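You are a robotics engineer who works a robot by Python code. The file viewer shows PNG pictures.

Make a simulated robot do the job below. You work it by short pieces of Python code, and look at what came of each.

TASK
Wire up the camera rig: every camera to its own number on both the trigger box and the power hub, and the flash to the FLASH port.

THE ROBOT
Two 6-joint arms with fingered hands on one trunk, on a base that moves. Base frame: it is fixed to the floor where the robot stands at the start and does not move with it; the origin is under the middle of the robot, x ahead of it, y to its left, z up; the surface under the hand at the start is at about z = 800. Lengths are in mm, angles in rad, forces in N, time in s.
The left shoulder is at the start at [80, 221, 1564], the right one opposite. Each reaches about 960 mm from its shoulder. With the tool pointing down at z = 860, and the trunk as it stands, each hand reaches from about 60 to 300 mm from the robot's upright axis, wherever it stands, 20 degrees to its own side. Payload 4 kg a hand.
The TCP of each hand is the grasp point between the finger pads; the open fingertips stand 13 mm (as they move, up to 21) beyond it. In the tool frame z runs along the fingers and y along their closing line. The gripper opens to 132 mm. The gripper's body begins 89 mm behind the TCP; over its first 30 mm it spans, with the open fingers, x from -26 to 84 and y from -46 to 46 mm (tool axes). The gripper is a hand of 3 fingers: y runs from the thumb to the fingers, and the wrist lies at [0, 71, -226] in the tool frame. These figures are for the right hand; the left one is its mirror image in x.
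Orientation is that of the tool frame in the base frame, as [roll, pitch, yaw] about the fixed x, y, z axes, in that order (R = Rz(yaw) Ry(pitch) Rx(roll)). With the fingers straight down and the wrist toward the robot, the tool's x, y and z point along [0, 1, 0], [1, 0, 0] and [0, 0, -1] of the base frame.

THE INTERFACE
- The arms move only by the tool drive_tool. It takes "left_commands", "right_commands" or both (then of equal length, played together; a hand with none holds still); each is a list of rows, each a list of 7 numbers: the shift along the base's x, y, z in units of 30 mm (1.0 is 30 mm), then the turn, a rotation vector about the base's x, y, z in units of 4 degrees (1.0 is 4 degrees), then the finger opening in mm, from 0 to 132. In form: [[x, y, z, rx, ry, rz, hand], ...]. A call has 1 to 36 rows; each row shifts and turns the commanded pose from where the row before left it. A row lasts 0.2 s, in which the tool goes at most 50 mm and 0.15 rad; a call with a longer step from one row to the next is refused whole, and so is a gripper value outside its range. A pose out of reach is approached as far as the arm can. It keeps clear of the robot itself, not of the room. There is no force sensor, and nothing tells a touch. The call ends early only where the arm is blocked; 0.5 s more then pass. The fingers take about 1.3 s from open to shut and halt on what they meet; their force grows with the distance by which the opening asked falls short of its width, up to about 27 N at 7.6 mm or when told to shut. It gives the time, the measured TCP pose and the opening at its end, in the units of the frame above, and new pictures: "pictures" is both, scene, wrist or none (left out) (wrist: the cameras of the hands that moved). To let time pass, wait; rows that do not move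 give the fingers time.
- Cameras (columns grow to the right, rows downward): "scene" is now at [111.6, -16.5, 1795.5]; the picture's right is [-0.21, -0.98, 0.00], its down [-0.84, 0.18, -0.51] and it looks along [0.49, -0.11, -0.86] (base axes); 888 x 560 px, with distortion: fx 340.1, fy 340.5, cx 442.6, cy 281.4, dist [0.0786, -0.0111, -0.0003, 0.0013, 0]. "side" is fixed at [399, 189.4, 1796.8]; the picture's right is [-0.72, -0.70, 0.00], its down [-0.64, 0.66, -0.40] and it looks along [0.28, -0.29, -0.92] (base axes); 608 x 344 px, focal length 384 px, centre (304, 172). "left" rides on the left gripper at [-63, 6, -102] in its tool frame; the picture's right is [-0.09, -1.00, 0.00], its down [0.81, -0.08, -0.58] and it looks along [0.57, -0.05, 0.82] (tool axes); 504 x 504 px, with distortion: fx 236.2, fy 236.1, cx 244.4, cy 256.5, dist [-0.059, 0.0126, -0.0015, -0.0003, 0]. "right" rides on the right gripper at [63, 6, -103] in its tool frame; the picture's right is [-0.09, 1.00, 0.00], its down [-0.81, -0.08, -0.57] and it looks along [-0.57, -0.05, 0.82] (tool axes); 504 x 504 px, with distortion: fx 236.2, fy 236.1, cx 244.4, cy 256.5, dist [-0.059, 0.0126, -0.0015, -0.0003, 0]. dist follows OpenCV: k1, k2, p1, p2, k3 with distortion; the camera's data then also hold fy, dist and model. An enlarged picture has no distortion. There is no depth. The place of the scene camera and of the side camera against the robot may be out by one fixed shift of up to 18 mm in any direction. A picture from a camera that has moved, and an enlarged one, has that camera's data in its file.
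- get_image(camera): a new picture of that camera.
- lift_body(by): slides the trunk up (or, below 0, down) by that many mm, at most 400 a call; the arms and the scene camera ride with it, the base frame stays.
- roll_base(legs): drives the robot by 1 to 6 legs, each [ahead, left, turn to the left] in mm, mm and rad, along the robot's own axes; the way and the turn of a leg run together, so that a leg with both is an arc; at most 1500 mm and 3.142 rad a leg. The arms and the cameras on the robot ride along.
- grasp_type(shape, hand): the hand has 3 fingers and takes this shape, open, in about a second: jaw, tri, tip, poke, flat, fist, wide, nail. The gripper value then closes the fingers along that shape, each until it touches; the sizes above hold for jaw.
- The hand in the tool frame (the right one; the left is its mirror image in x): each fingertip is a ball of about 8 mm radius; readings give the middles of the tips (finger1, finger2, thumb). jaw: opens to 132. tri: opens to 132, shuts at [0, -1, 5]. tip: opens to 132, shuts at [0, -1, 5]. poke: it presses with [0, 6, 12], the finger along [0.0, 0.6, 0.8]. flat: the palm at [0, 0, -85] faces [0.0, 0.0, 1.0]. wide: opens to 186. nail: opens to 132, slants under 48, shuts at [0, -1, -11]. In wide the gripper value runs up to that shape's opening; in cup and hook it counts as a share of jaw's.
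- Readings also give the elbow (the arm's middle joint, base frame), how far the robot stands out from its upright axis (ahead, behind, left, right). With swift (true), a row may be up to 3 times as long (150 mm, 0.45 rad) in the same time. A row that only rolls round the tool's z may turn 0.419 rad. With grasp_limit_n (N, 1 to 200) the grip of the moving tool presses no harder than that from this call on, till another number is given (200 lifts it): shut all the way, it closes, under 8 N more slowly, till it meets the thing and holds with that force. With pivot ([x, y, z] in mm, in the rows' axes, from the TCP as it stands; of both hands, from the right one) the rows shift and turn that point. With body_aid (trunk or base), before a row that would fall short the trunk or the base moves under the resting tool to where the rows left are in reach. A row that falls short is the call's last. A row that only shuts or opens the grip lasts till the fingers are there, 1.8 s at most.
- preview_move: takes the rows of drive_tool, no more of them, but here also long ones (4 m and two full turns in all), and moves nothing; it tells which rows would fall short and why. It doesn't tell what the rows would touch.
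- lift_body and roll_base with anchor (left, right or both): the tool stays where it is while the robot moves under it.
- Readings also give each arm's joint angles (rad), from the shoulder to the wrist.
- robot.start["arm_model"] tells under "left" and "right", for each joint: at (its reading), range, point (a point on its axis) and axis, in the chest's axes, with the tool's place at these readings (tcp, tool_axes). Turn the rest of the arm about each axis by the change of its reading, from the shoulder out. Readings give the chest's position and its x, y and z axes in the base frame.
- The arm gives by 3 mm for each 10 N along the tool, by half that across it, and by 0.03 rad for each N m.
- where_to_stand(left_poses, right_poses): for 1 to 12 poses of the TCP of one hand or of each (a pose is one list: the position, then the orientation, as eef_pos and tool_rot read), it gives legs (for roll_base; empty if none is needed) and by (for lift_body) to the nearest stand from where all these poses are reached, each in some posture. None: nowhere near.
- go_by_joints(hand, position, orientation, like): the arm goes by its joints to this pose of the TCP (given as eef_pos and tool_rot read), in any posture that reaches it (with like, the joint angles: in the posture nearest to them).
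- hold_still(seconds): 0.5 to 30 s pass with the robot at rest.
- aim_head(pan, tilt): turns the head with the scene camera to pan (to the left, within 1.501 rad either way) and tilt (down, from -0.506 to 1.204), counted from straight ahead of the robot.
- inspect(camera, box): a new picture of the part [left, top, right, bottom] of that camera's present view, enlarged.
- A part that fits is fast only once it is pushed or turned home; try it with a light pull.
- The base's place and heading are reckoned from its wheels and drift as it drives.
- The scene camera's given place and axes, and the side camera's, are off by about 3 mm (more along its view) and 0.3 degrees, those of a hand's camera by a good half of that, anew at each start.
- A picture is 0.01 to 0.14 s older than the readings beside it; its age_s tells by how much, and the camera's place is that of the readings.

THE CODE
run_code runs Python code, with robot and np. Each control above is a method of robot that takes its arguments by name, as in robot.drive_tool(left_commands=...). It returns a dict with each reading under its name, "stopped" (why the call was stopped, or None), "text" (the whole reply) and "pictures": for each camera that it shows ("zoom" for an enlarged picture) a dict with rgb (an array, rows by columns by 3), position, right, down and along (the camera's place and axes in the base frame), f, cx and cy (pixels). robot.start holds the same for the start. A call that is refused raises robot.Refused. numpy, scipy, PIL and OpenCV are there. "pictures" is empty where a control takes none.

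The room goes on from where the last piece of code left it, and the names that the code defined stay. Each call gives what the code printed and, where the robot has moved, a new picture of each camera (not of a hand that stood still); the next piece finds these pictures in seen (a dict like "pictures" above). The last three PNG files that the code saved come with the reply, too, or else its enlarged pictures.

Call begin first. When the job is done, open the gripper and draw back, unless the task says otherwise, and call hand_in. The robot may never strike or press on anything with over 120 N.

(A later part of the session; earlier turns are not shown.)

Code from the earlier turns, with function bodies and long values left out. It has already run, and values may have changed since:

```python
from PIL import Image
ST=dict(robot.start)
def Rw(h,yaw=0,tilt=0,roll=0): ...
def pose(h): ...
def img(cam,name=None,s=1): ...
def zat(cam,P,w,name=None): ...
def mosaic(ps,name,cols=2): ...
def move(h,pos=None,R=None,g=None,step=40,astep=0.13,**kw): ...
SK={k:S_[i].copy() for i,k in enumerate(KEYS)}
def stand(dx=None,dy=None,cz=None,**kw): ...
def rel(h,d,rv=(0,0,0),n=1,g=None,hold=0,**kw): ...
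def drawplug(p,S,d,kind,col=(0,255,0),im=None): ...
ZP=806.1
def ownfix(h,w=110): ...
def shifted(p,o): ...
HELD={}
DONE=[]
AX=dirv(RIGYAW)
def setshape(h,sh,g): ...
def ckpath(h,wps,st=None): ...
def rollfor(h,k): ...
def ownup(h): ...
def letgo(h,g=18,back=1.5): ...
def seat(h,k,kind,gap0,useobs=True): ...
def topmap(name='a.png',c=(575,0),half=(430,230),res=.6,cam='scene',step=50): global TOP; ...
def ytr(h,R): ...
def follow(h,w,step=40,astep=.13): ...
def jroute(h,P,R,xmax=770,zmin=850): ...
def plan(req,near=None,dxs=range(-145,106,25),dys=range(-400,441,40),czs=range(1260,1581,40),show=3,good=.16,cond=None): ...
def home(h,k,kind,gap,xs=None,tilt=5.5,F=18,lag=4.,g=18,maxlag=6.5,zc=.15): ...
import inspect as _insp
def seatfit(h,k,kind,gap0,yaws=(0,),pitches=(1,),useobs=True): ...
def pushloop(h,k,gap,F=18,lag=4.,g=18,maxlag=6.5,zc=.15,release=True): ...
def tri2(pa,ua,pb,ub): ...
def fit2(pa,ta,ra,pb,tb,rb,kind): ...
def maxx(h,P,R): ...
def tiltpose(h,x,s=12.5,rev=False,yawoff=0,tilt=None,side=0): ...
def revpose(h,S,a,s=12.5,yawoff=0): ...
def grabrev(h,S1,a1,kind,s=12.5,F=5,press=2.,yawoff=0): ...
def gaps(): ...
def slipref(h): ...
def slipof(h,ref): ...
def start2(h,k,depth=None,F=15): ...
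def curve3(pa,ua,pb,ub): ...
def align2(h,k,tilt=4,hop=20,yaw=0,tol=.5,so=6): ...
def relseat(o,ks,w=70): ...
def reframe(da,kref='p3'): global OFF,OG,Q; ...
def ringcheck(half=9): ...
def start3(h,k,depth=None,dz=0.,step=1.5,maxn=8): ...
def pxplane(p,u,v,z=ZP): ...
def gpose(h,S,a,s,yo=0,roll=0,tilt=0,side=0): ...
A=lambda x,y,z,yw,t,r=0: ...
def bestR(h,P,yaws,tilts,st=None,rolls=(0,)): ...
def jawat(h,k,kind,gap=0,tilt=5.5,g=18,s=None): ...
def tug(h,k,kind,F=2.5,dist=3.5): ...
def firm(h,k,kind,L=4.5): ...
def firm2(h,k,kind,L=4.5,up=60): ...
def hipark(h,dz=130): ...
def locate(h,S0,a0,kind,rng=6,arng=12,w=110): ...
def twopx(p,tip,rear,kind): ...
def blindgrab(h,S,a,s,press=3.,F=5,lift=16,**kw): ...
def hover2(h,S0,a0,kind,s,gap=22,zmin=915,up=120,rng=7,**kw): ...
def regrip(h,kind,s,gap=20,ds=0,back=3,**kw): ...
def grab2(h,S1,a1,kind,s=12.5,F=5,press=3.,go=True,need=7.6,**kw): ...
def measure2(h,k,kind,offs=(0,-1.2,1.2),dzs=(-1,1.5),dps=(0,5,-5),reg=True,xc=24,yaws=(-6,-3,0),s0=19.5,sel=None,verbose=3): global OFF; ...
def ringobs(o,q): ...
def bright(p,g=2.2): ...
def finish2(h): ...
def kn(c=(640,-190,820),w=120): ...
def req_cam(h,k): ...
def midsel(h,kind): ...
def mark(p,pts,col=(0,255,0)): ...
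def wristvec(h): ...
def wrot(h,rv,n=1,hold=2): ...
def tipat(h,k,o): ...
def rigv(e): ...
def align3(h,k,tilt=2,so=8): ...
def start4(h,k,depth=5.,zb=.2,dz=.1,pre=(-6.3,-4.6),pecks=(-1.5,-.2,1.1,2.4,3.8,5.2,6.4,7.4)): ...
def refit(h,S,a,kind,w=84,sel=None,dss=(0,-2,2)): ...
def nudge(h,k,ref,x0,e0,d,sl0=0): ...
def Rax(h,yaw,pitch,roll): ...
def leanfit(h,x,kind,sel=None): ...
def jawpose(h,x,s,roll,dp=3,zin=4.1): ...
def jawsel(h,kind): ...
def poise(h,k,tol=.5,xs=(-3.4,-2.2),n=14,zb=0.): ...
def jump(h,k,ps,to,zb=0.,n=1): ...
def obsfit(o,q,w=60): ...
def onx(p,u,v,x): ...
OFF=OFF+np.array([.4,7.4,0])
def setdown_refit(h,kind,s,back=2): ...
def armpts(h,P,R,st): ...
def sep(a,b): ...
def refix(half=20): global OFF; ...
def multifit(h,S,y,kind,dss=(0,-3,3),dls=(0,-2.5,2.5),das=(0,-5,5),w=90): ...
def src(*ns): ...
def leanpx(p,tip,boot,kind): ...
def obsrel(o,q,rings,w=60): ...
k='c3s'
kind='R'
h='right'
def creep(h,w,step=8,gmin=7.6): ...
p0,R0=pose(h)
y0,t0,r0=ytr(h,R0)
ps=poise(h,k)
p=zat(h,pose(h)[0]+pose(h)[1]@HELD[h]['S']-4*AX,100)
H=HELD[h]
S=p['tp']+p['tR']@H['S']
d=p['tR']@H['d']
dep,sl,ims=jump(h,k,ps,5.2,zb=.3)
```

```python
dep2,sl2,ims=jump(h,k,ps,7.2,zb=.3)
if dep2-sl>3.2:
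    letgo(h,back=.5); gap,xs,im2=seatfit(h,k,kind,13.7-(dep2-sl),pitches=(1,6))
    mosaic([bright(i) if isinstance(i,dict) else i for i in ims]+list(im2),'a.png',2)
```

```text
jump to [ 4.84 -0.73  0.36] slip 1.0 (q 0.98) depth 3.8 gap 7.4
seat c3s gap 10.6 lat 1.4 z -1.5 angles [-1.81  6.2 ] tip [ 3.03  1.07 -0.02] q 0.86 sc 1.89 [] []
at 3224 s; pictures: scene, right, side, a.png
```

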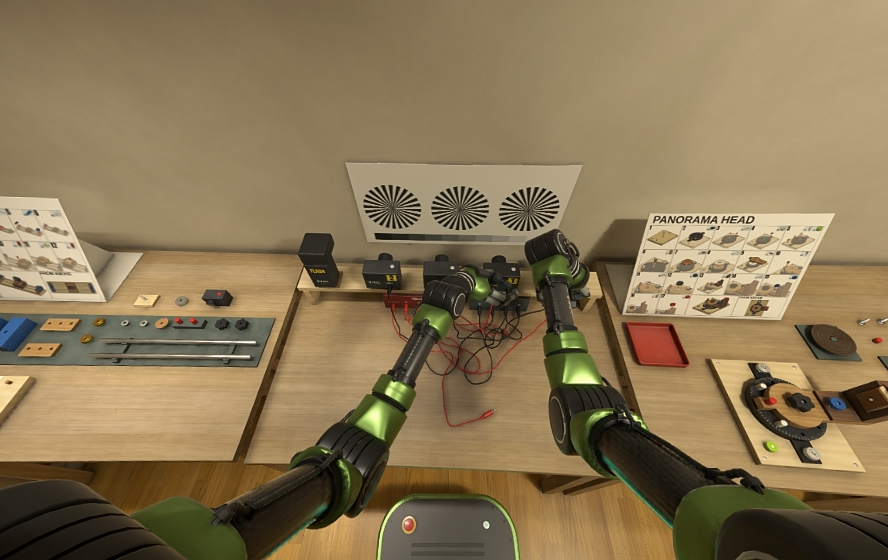

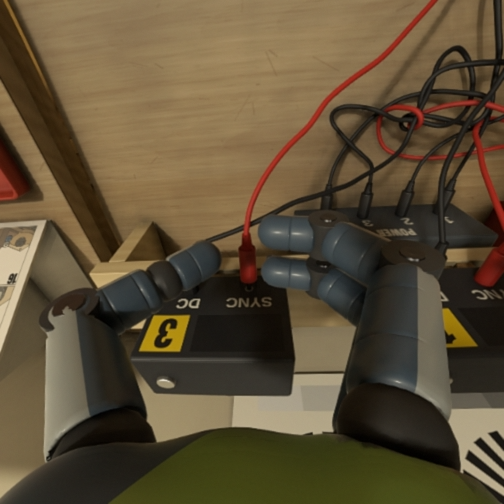

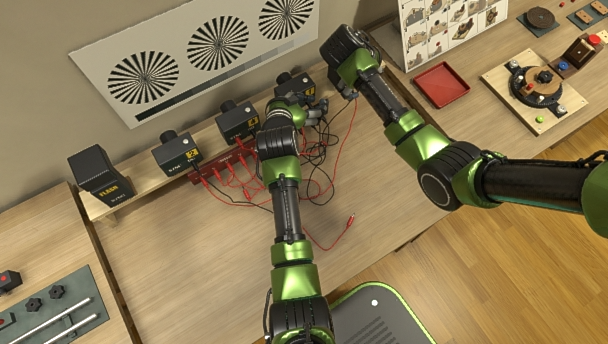

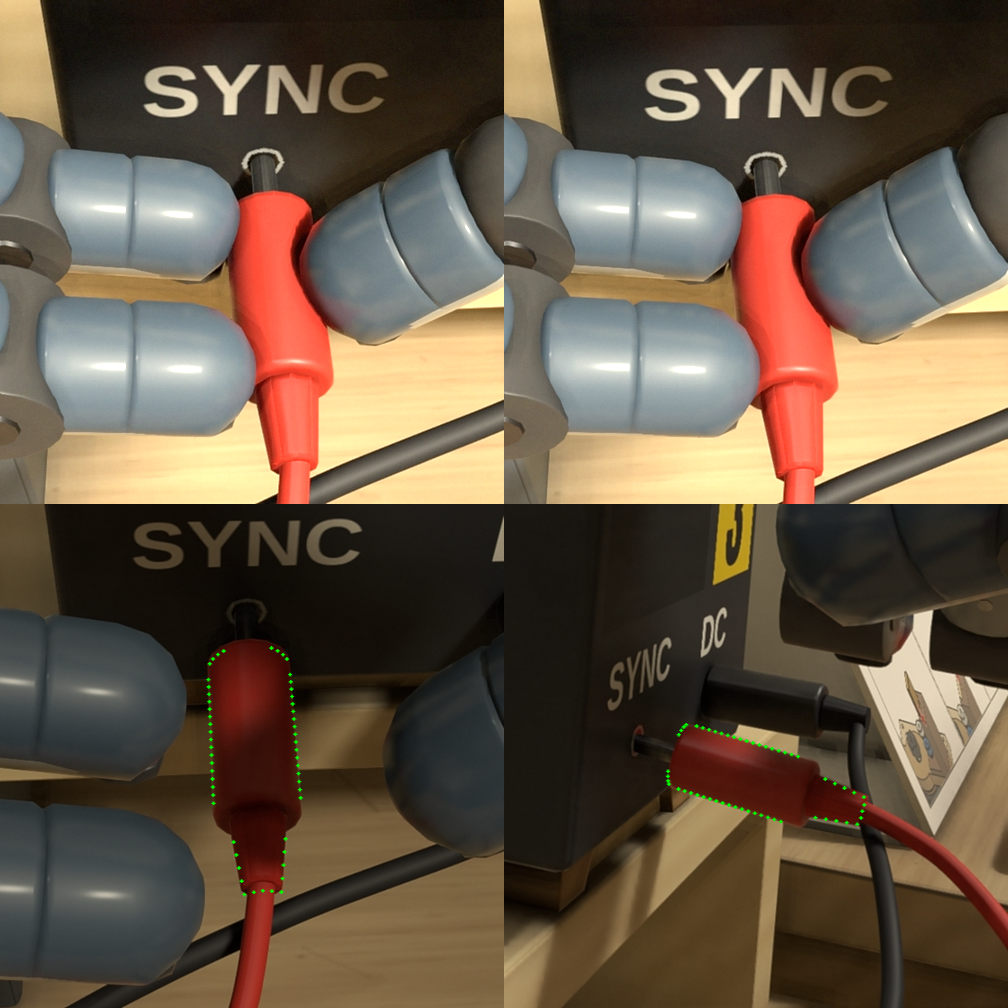

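```python
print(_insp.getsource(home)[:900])
ims=home(h,k,kind,gap-.8,xs)
gap,xs,im2=seat(h,k,kind,0); im=obsfit('left',k); im3=obsfit('left','c3d')
mosaic([bright(i) if isinstance(i,dict) else i for i in ims]+list(im2)+[im,im3],'a.png',3)
```

```text
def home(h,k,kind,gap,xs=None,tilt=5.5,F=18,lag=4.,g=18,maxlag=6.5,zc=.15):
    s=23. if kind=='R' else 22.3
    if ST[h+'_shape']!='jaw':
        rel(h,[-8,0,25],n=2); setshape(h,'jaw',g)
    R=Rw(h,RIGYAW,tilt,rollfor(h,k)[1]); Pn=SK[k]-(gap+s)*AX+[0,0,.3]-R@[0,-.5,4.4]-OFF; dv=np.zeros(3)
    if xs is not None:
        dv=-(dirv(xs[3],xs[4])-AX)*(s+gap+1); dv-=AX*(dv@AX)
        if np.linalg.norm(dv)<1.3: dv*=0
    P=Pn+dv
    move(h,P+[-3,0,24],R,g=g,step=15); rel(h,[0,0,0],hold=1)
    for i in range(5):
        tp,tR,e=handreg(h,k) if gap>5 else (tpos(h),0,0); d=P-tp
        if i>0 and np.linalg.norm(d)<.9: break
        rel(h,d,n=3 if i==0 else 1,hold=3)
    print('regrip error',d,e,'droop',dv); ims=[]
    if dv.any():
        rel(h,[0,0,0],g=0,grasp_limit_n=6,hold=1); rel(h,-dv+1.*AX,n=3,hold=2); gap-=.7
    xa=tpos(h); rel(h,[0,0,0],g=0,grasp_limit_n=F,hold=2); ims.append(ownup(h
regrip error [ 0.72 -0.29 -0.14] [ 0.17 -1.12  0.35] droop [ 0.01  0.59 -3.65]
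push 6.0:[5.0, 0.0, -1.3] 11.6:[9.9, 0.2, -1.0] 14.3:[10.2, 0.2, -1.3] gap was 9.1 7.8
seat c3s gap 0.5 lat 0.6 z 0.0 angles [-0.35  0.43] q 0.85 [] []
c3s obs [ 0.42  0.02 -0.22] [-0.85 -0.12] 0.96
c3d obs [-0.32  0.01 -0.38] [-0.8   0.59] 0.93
at 3253 s; pictures: scene, right, side, a.png
```

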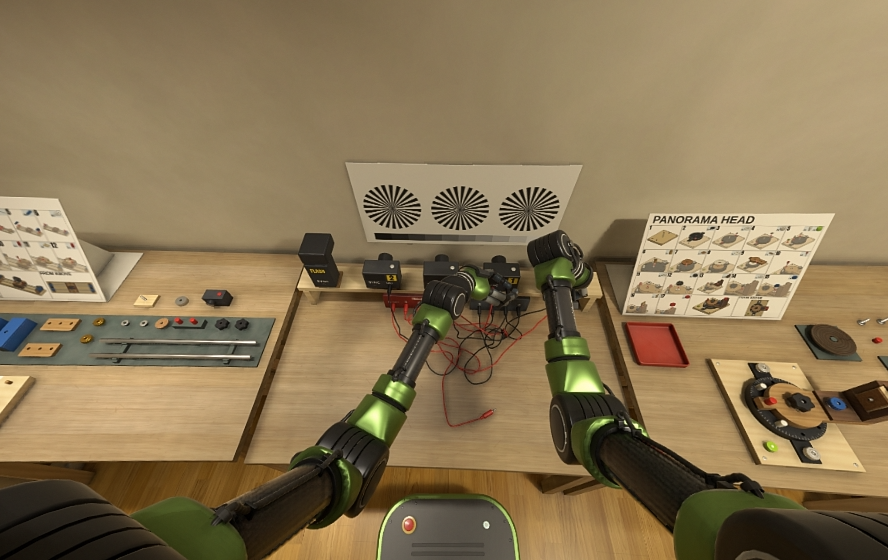

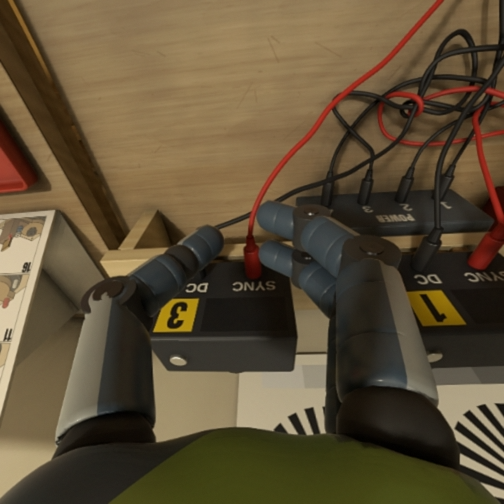

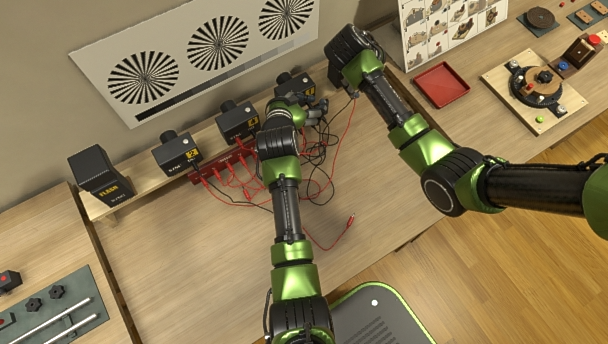

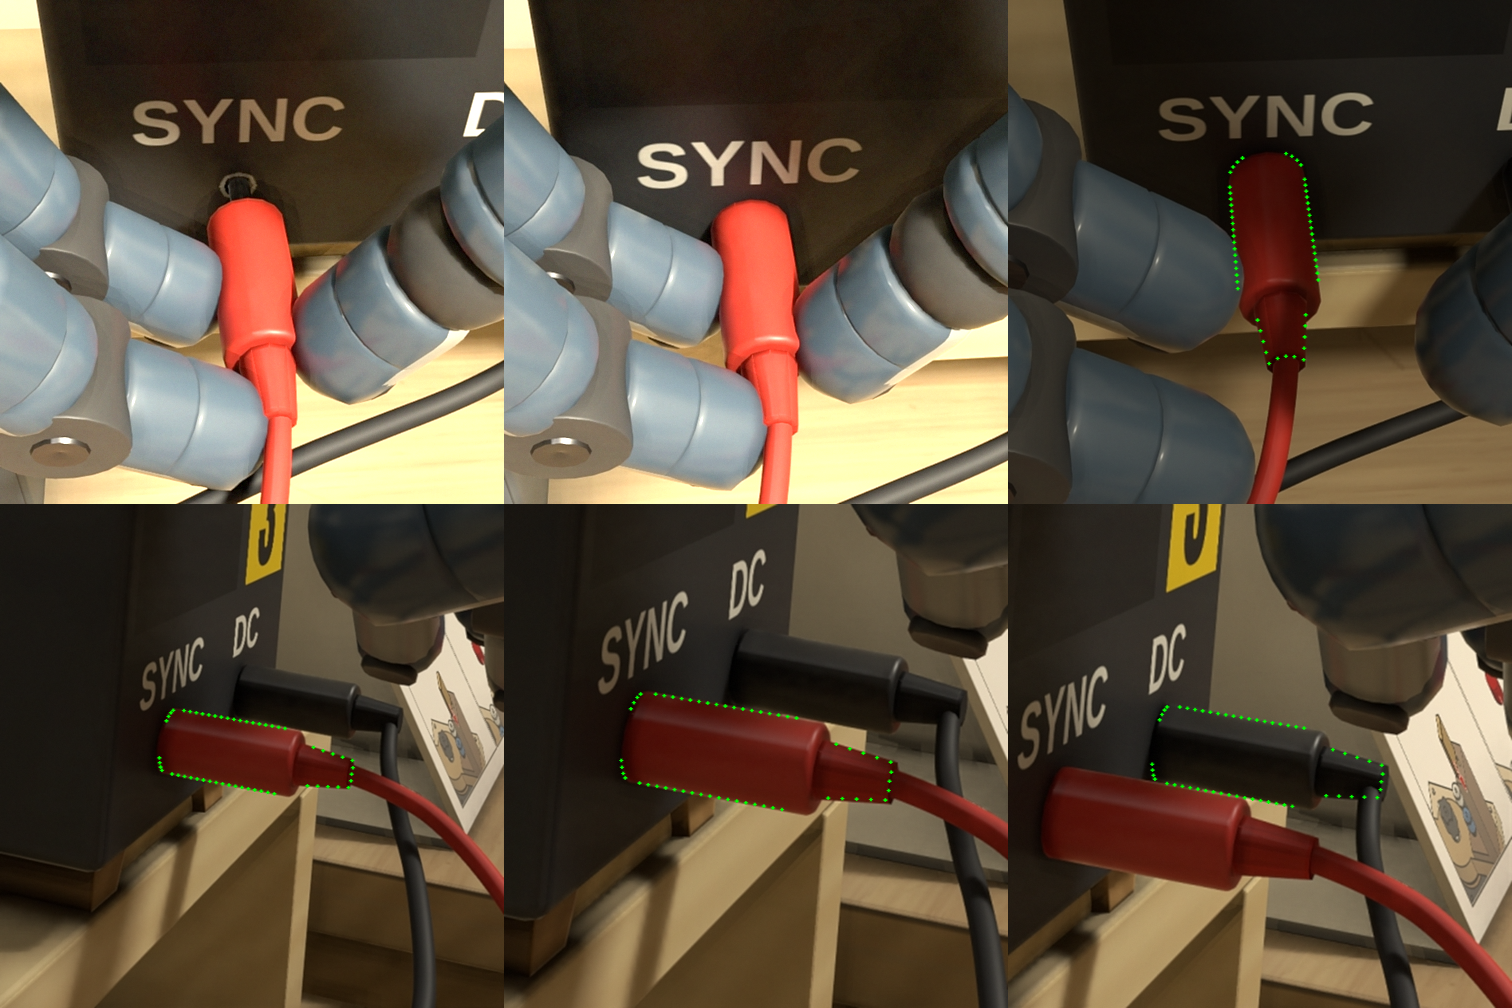

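```python
DONE.append(k); finish2(h); topmap('a.png',c=(620,70),half=(220,180),res=.33,step=25)
p=zat('side',np.array([670,60,810.]),130); Image.fromarray(p['rgb']).resize((1216,688)).save('b.png')
```

```text
at 3261 s; pictures: scene, right, left, side, a.png, b.png
```

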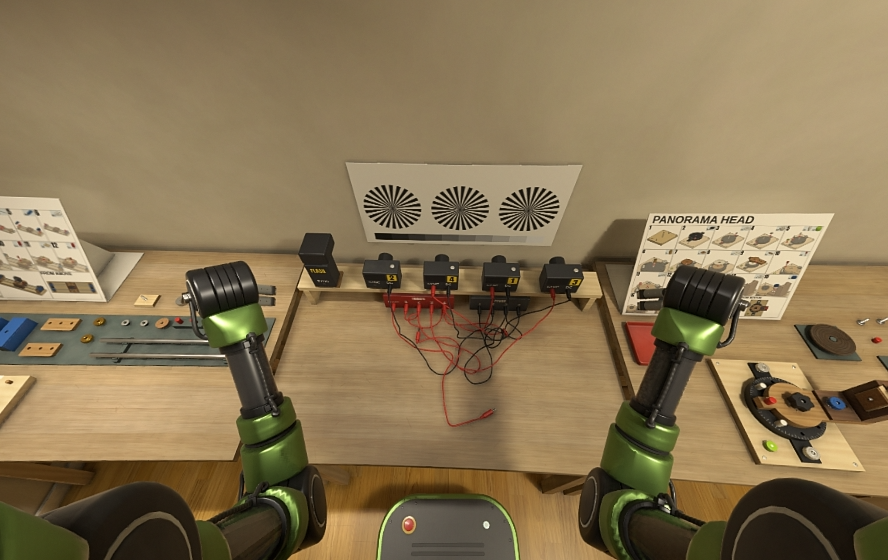

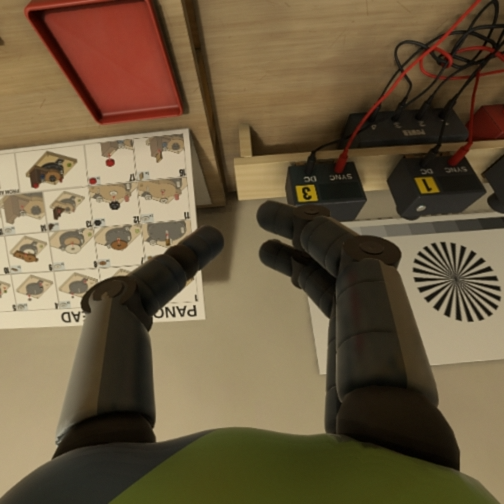

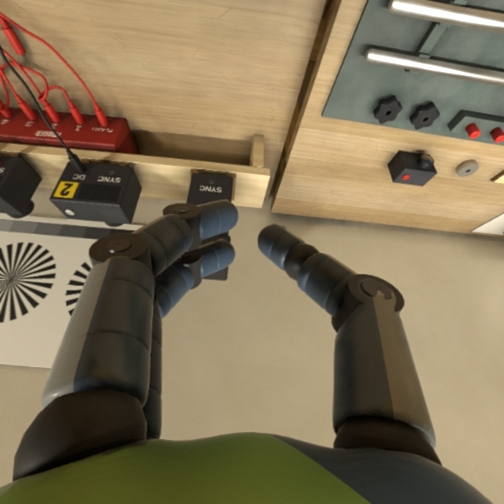

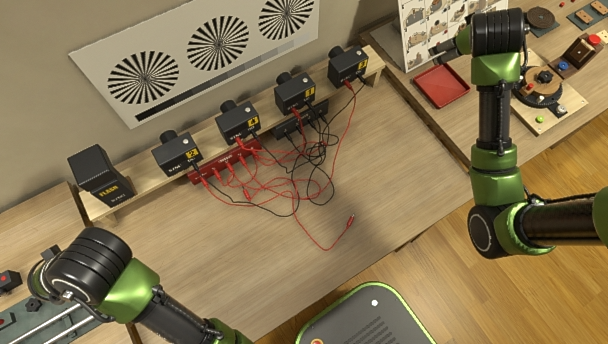

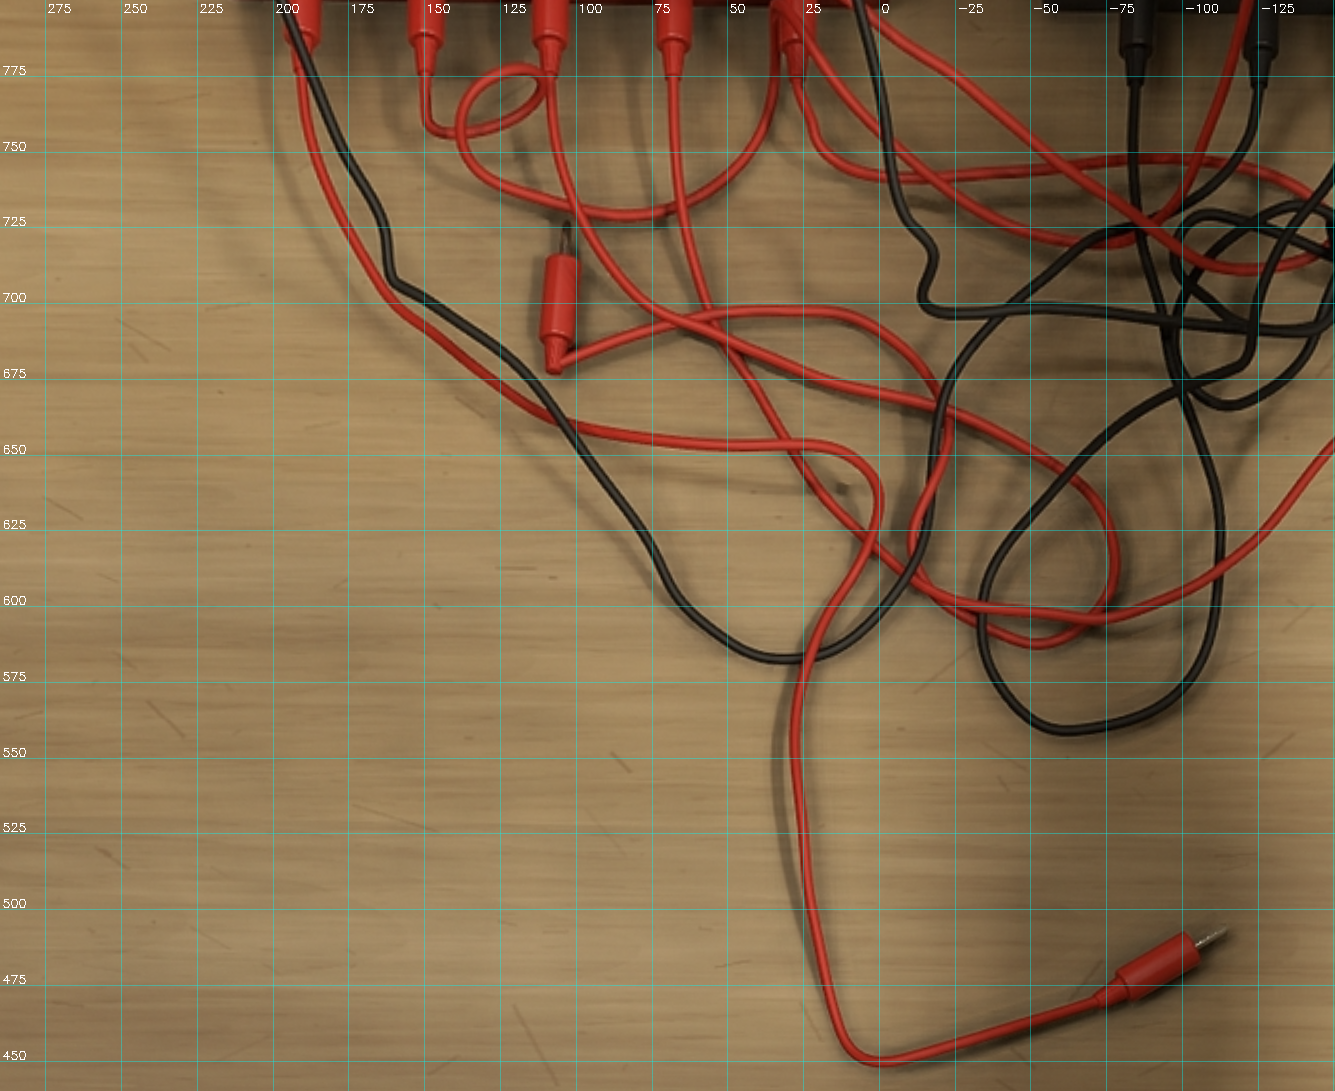

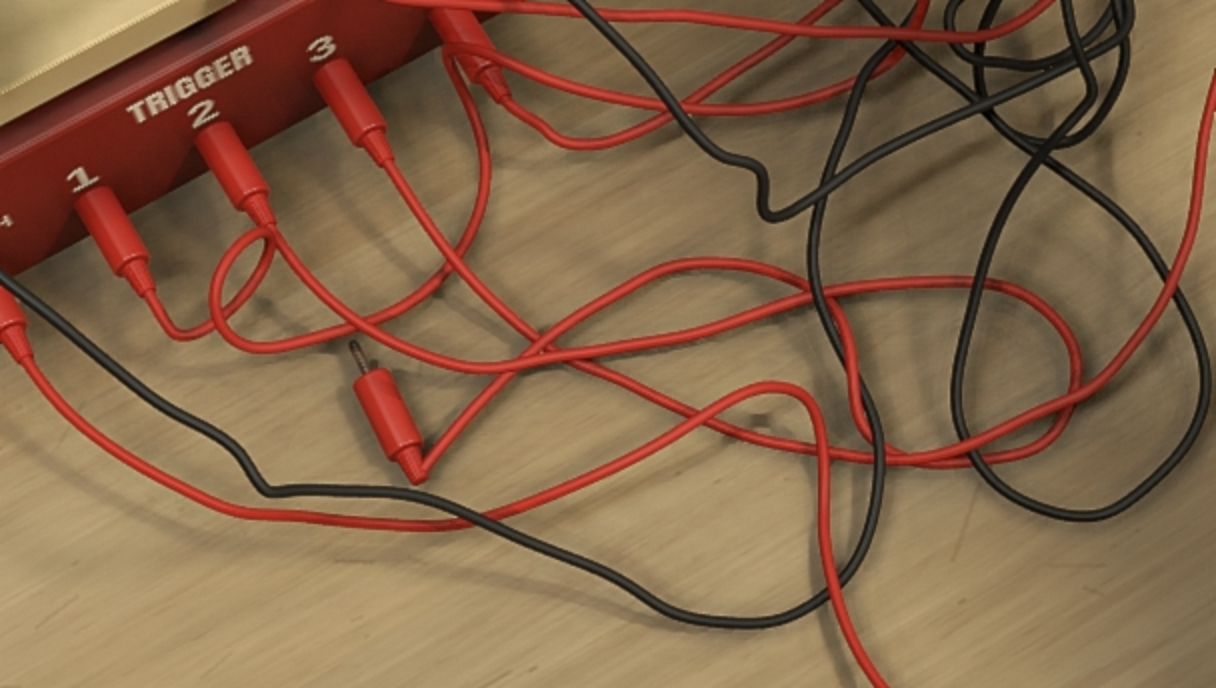

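```python
k='c2s'; kind='R'; h='right'; S0=np.array([716,104.,ZP]); a0=-4
P,R=gpose(h,S0,a0,14,tilt=2)
req=[(h,P,R),(h,P+[0,0,38],R),(h,*A(680,110,880,5,6)),(h,*A(650,200,870,35,6)),(h,*A(650,300,815,45,2))]
plan(req); plan(req+req_cam(h,k),dys=range(-400,641,40)); plan(req_cam(h,k),dys=range(-400,641,40)); plan(req[:3])
h2='left'; plan(req_cam(h2,k)); print(rollfor('left',k),rollfor('right',k),maxx(h,P,R))
```

```text
plan [(0.17, [105, 200, 1420]), (0.16, [55, 200, 1380]), (0.19, [105, 240, 1460])]
plan [(0.17, [105, 400, 1460]), (0.17, [80, 400, 1460]), (0.21, [105, 440, 1460])]
plan [(0.19, [105, 400, 1500]), (0.17, [105, 400, 1460]), (0.17, [80, 400, 1460])]
plan [(0.17, [105, 200, 1420]), (0.16, [55, 200, 1380]), (0.19, [105, 240, 1460])]
plan [(0.28, [112.0, 9.0, 1486.0]), (0.24, [105, 0, 1500]), (0.24, [105, 0, 1460])]
(-11, -6) (0, -3) 727.0
at 3261 s; pictures: none, as the robot has not moved
```

```python
stand(105,440,1460); refix(); refix(half=9)
topmap('a.png',c=(640,150),half=(260,160),res=.4,step=25)
```

```text
base [ 96.61 436.5    0.03] chest [ 101.1   434.22 1462.2 ]
{'Fs': [-4.6, -2.3], 'c2s': [-5.6, -2.6]} slope None
OFF [2.73 1.84 0.  ]
{'Fs': [0.7, 0.5], 'c2s': [0.3, 0.2]} slope None
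OFF [2.44 1.31 0.  ]
at 3265 s; pictures: scene, right, left, side, a.png
```

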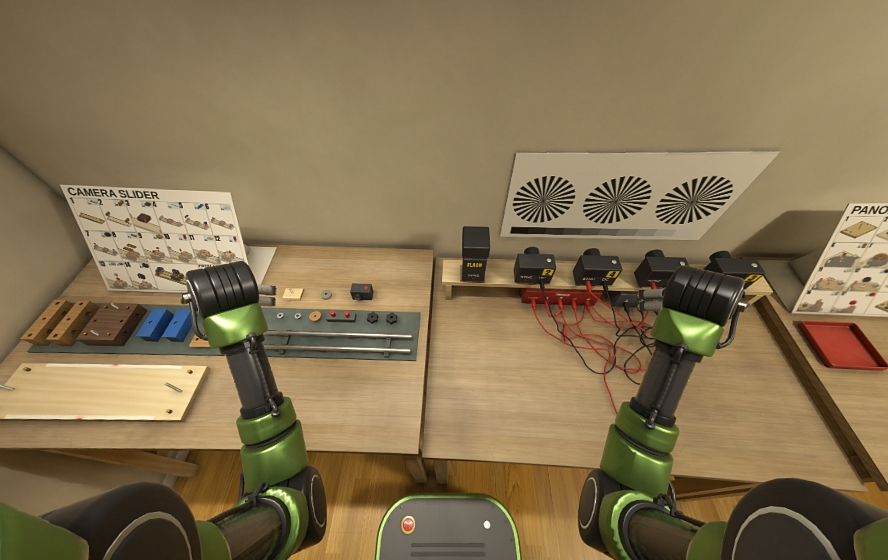

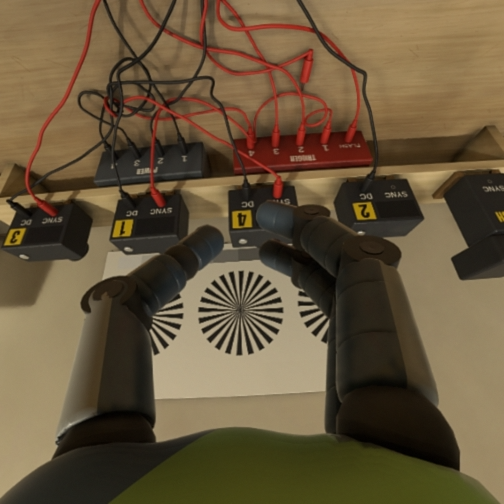

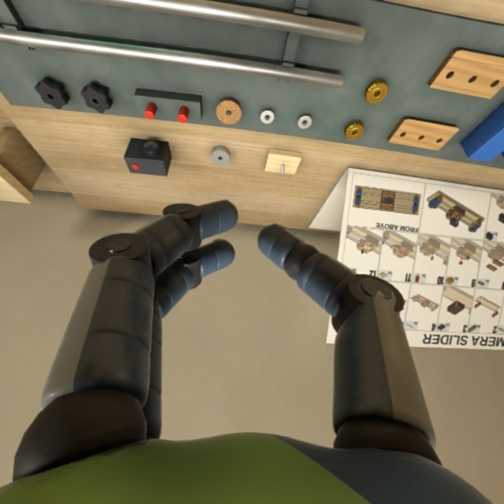

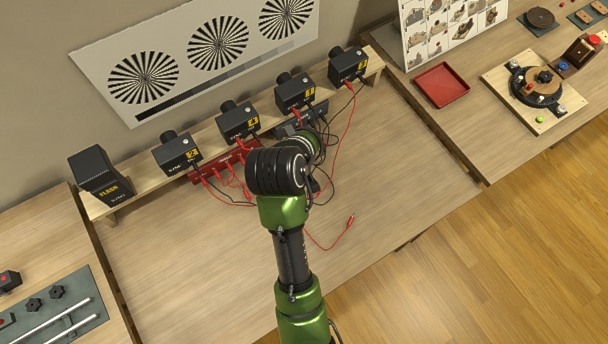

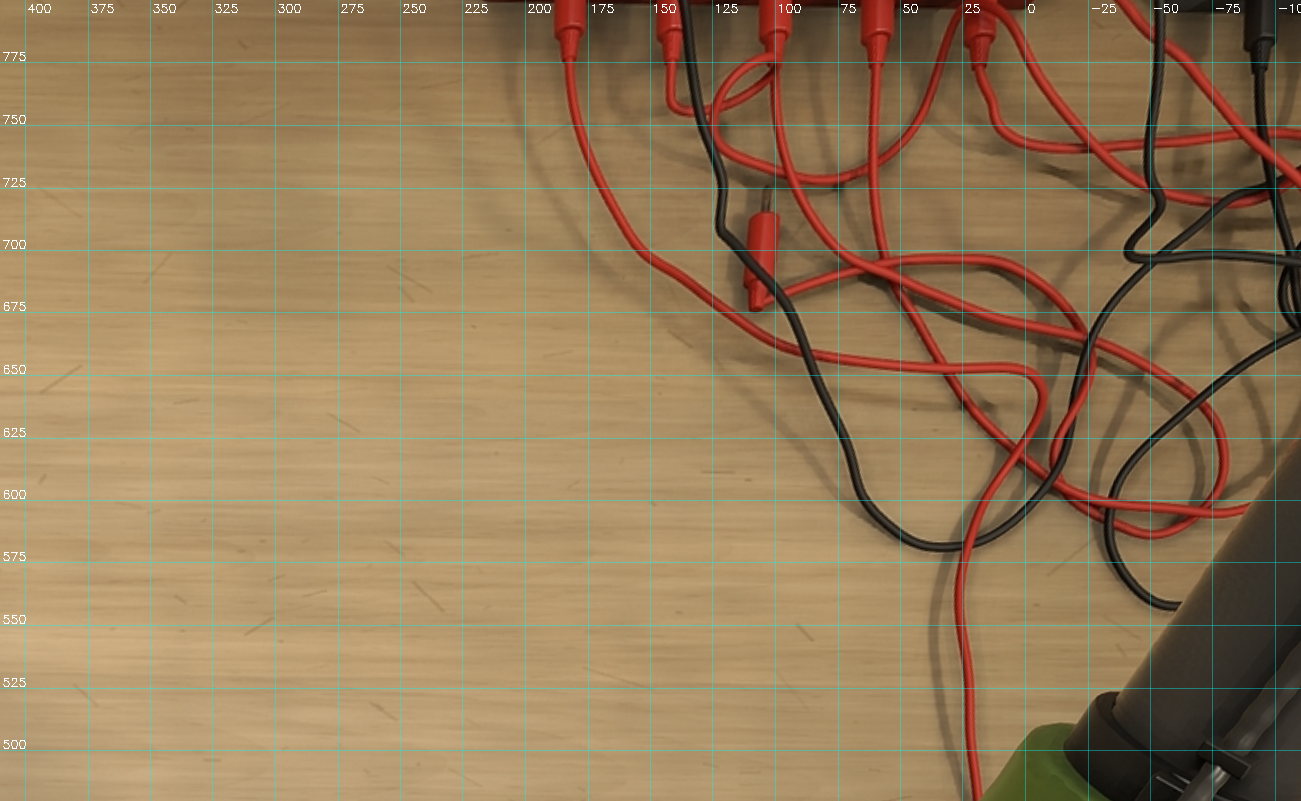

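```python
S0=np.array([715.5,104.5,ZP])-OFF; P,R=gpose(h,S0,a0,14,tilt=2)
w=jroute(h,P+[-10,-25,150],R,zmin=945)+[(P+[0,-25,60],R),(P+[0,-12,38],R),(P+[0,0,34],R)]; print(ckpath(h,w+[(P,R)]))
setshape(h,'nail',20); follow(h,w,step=25); rel(h,[0,0,0],hold=2)
S1,a1,sc,im=multifit(h,S0,a0,kind); mosaic([im,img(h),shifted(zat('scene',P+[0,30,60],130),OFF)],'a.png',3)
```

```text
(0.26, array([ 0.06,  0.45,  0.  ,  0.88, -0.74, -1.37, -1.39]))
fit [708.79 105.14 806.11  -5.31  -0.  ] 1.2
at 3274 s; pictures: scene, right, side
```

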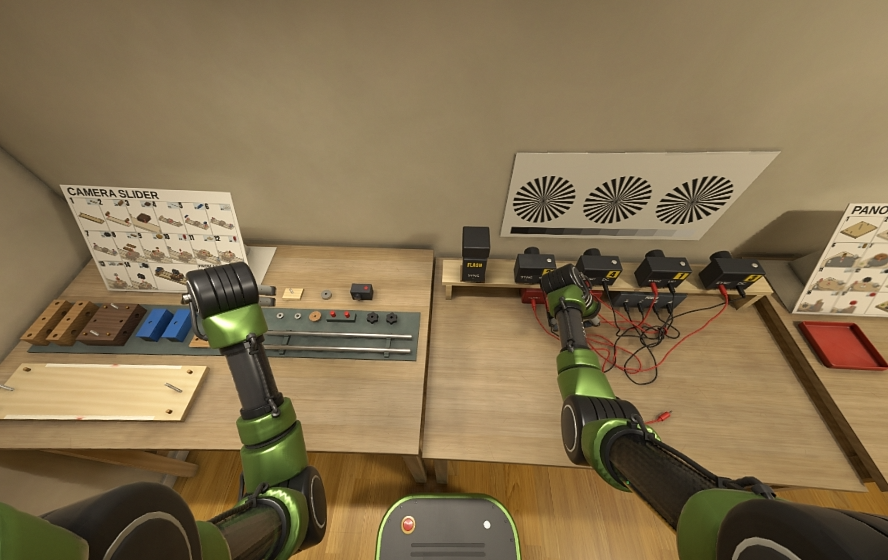

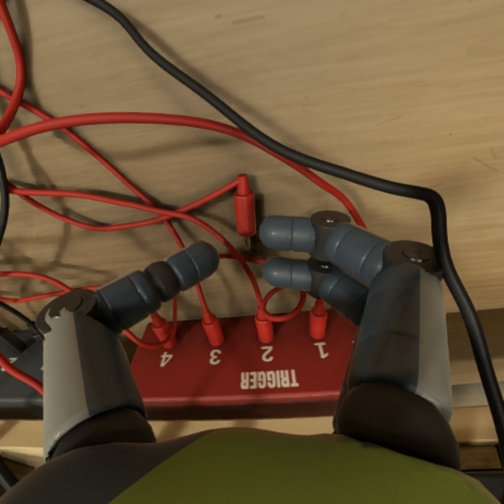

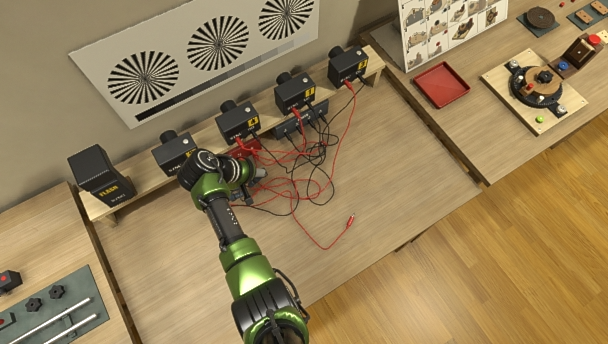

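```python
im0=im
ims=grab2(h,S1,a1,kind,s=14,tilt=1.5,roll=0,press=3.6,F=6); mosaic([im0]+ims+[img(h)],'a.png',3)
```

```text
grab [709.73 105.59 806.1 ] -5.6 0.96 0.97 [  0.44  -0.75 -14.58]
grab [709.54 105.01 806.1 ] -5.5 0.98 0.98 [-0.63 -0.31 -7.83]
down [696.28 107.25 797.5 ]
shut [696.74 107.06 797.4 ] 8.2
gap 7.2
at 3280 s; pictures: scene, right, side, a.png
```

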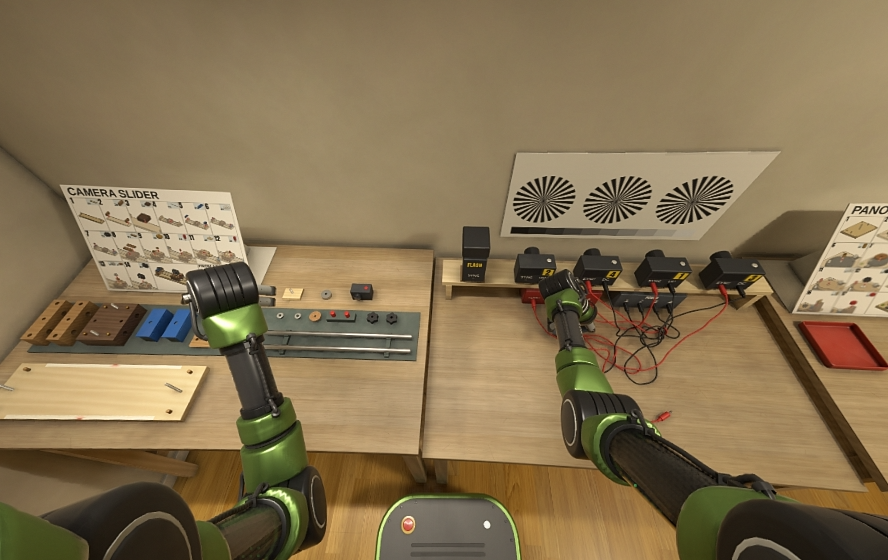

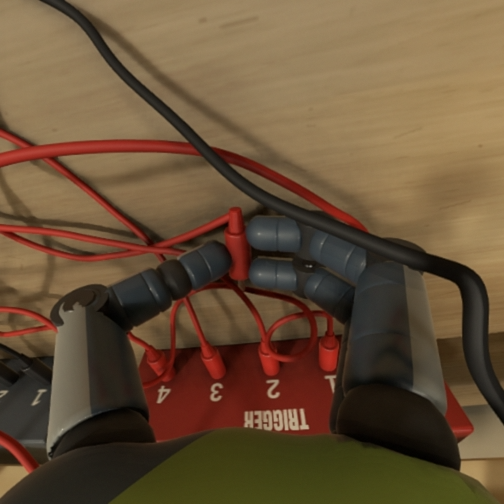

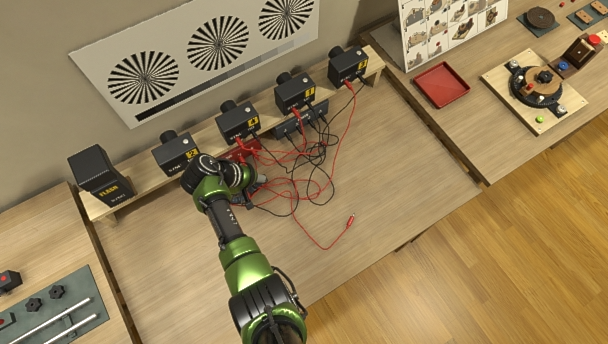

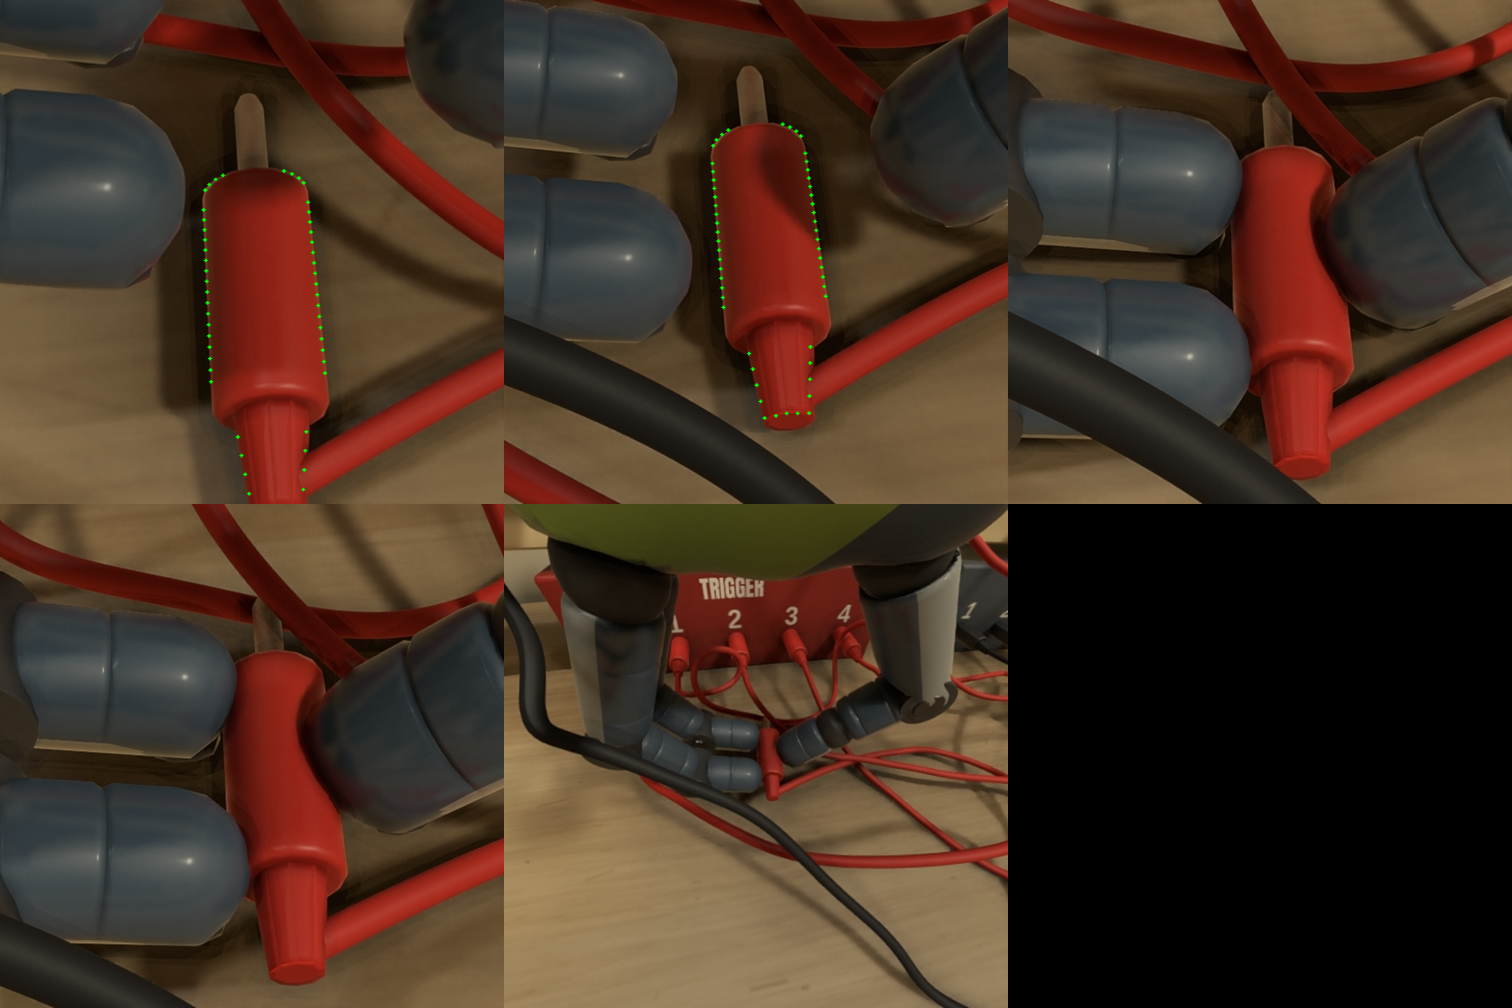

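```python
ok=creep(h,[A(686,108,814,-5,2,-1.5),A(684,100,835,0,2,0),A(682,92,860,8,2,0)],gmin=6.3)
mosaic([ownfix(h),img(h)],'a.png')
```

```text
[686. 106. 814.] 7.2
[683. 100. 834.] 7.2
[683.  92. 860.] 7.2
at 3284 s; pictures: scene, right, side, a.png
```

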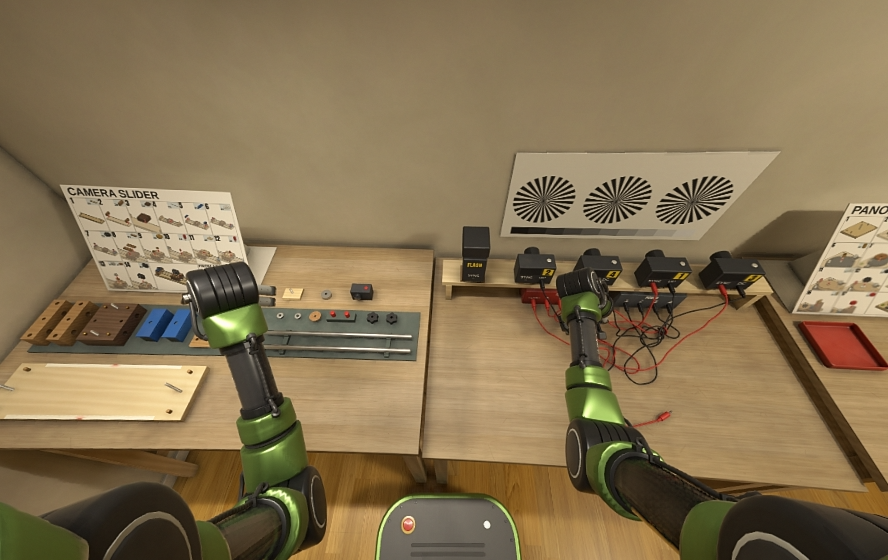

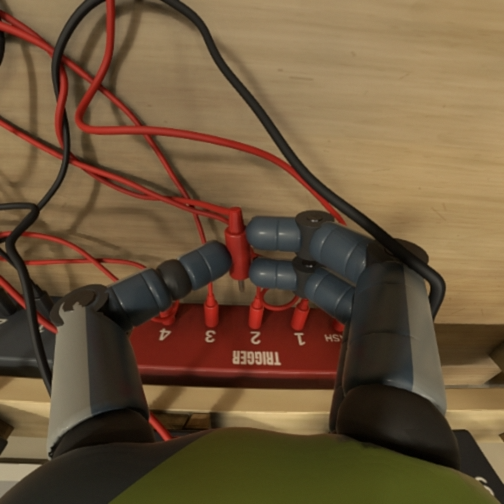

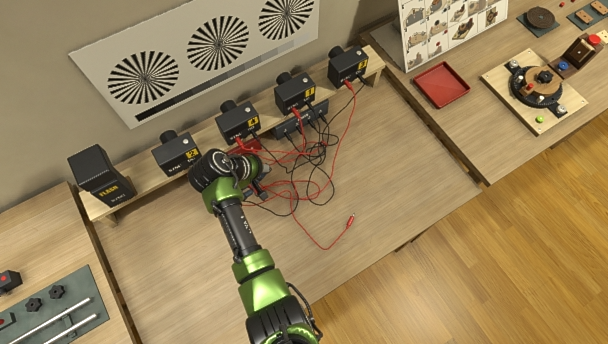

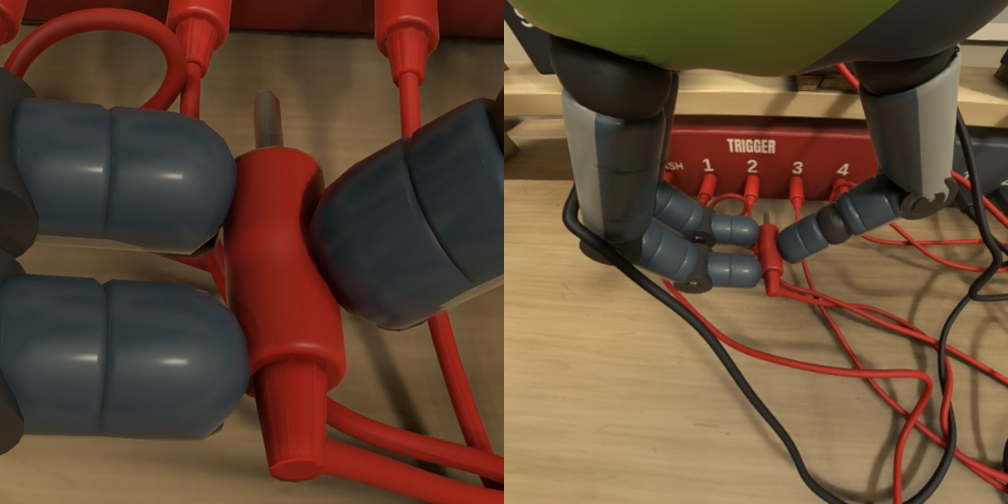

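```python
ok=creep(h,[A(684,68,868,5,2,0),A(680,64,895,5,3,0)],gmin=6.3)
mosaic([ownfix(h),img(h)],'a.png')
```

```text
[683.  68. 868.] 7.2
[681.  64. 894.] 7.2
at 3286 s; pictures: scene, right, side, a.png
```

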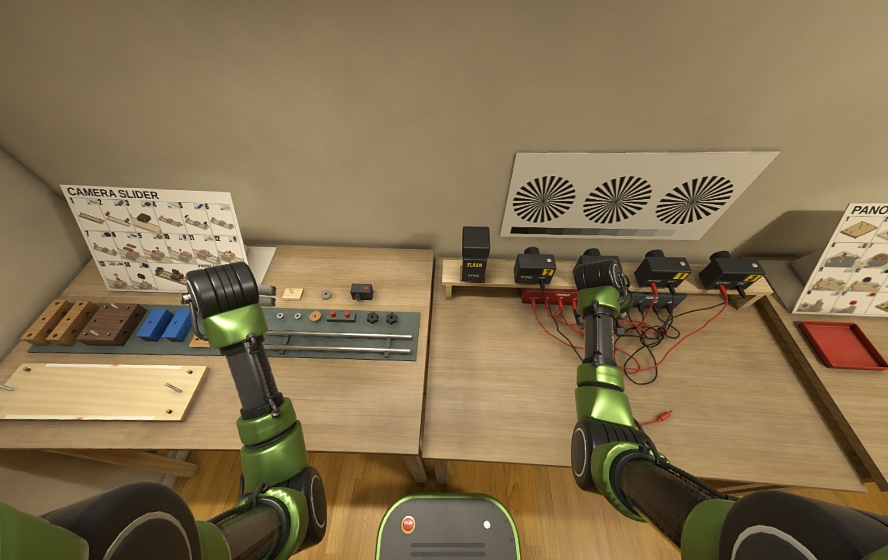

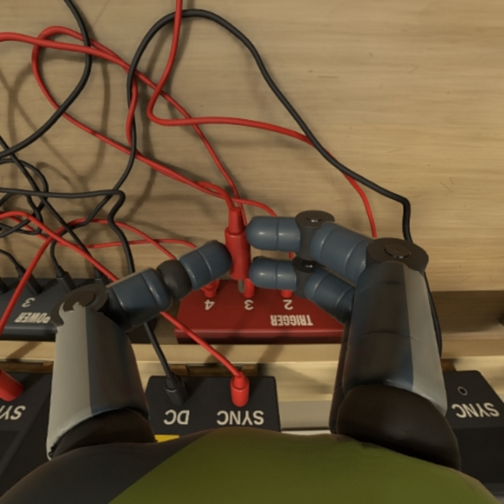

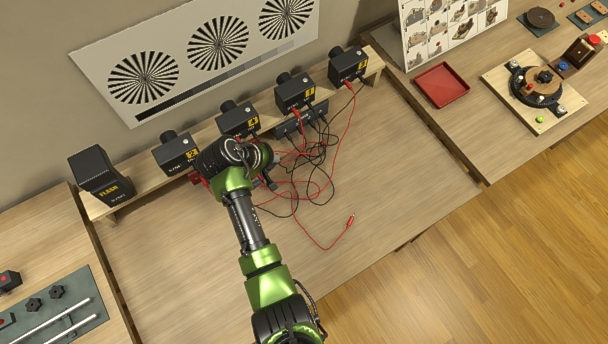

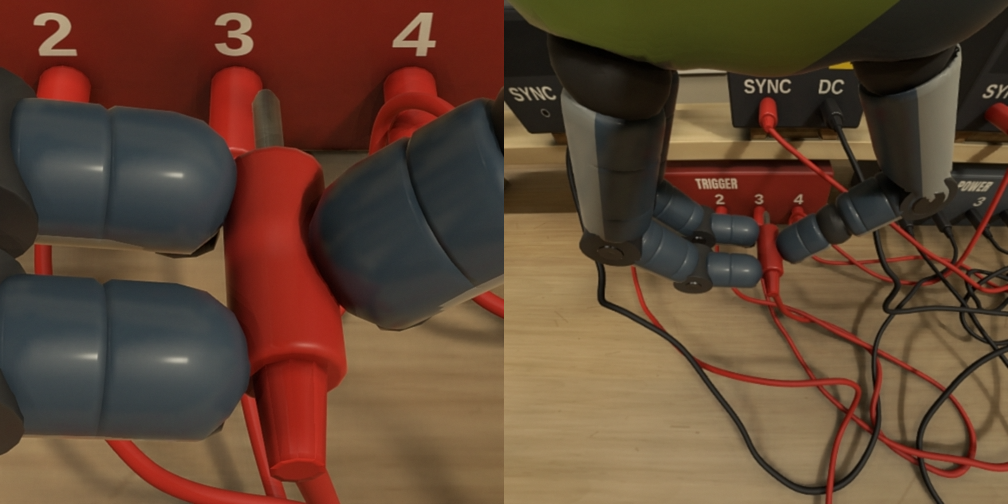

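```python
w=[A(635,80,892,22,4,0),A(615,130,880,40,4,0),A(612,185,850,50,4,0)]; print(ckpath(h,w))
ok=creep(h,w,gmin=6.3)
mosaic([ownfix(h),img(h)],'a.png'); p=zat('side',np.array([650,40,810.]),150); Image.fromarray(p['rgb']).resize((1216,688)).save('b.png')
```

```text
(0.22, array([-0.01, -0.03,  0.  ,  1.68, -0.44, -1.1 , -2.32]))
[635.  81. 894.] 7.1
[614. 129. 880.] 7.1
[613. 185. 851.] 7.1
at 3293 s; pictures: scene, right, side, a.png, b.png
```

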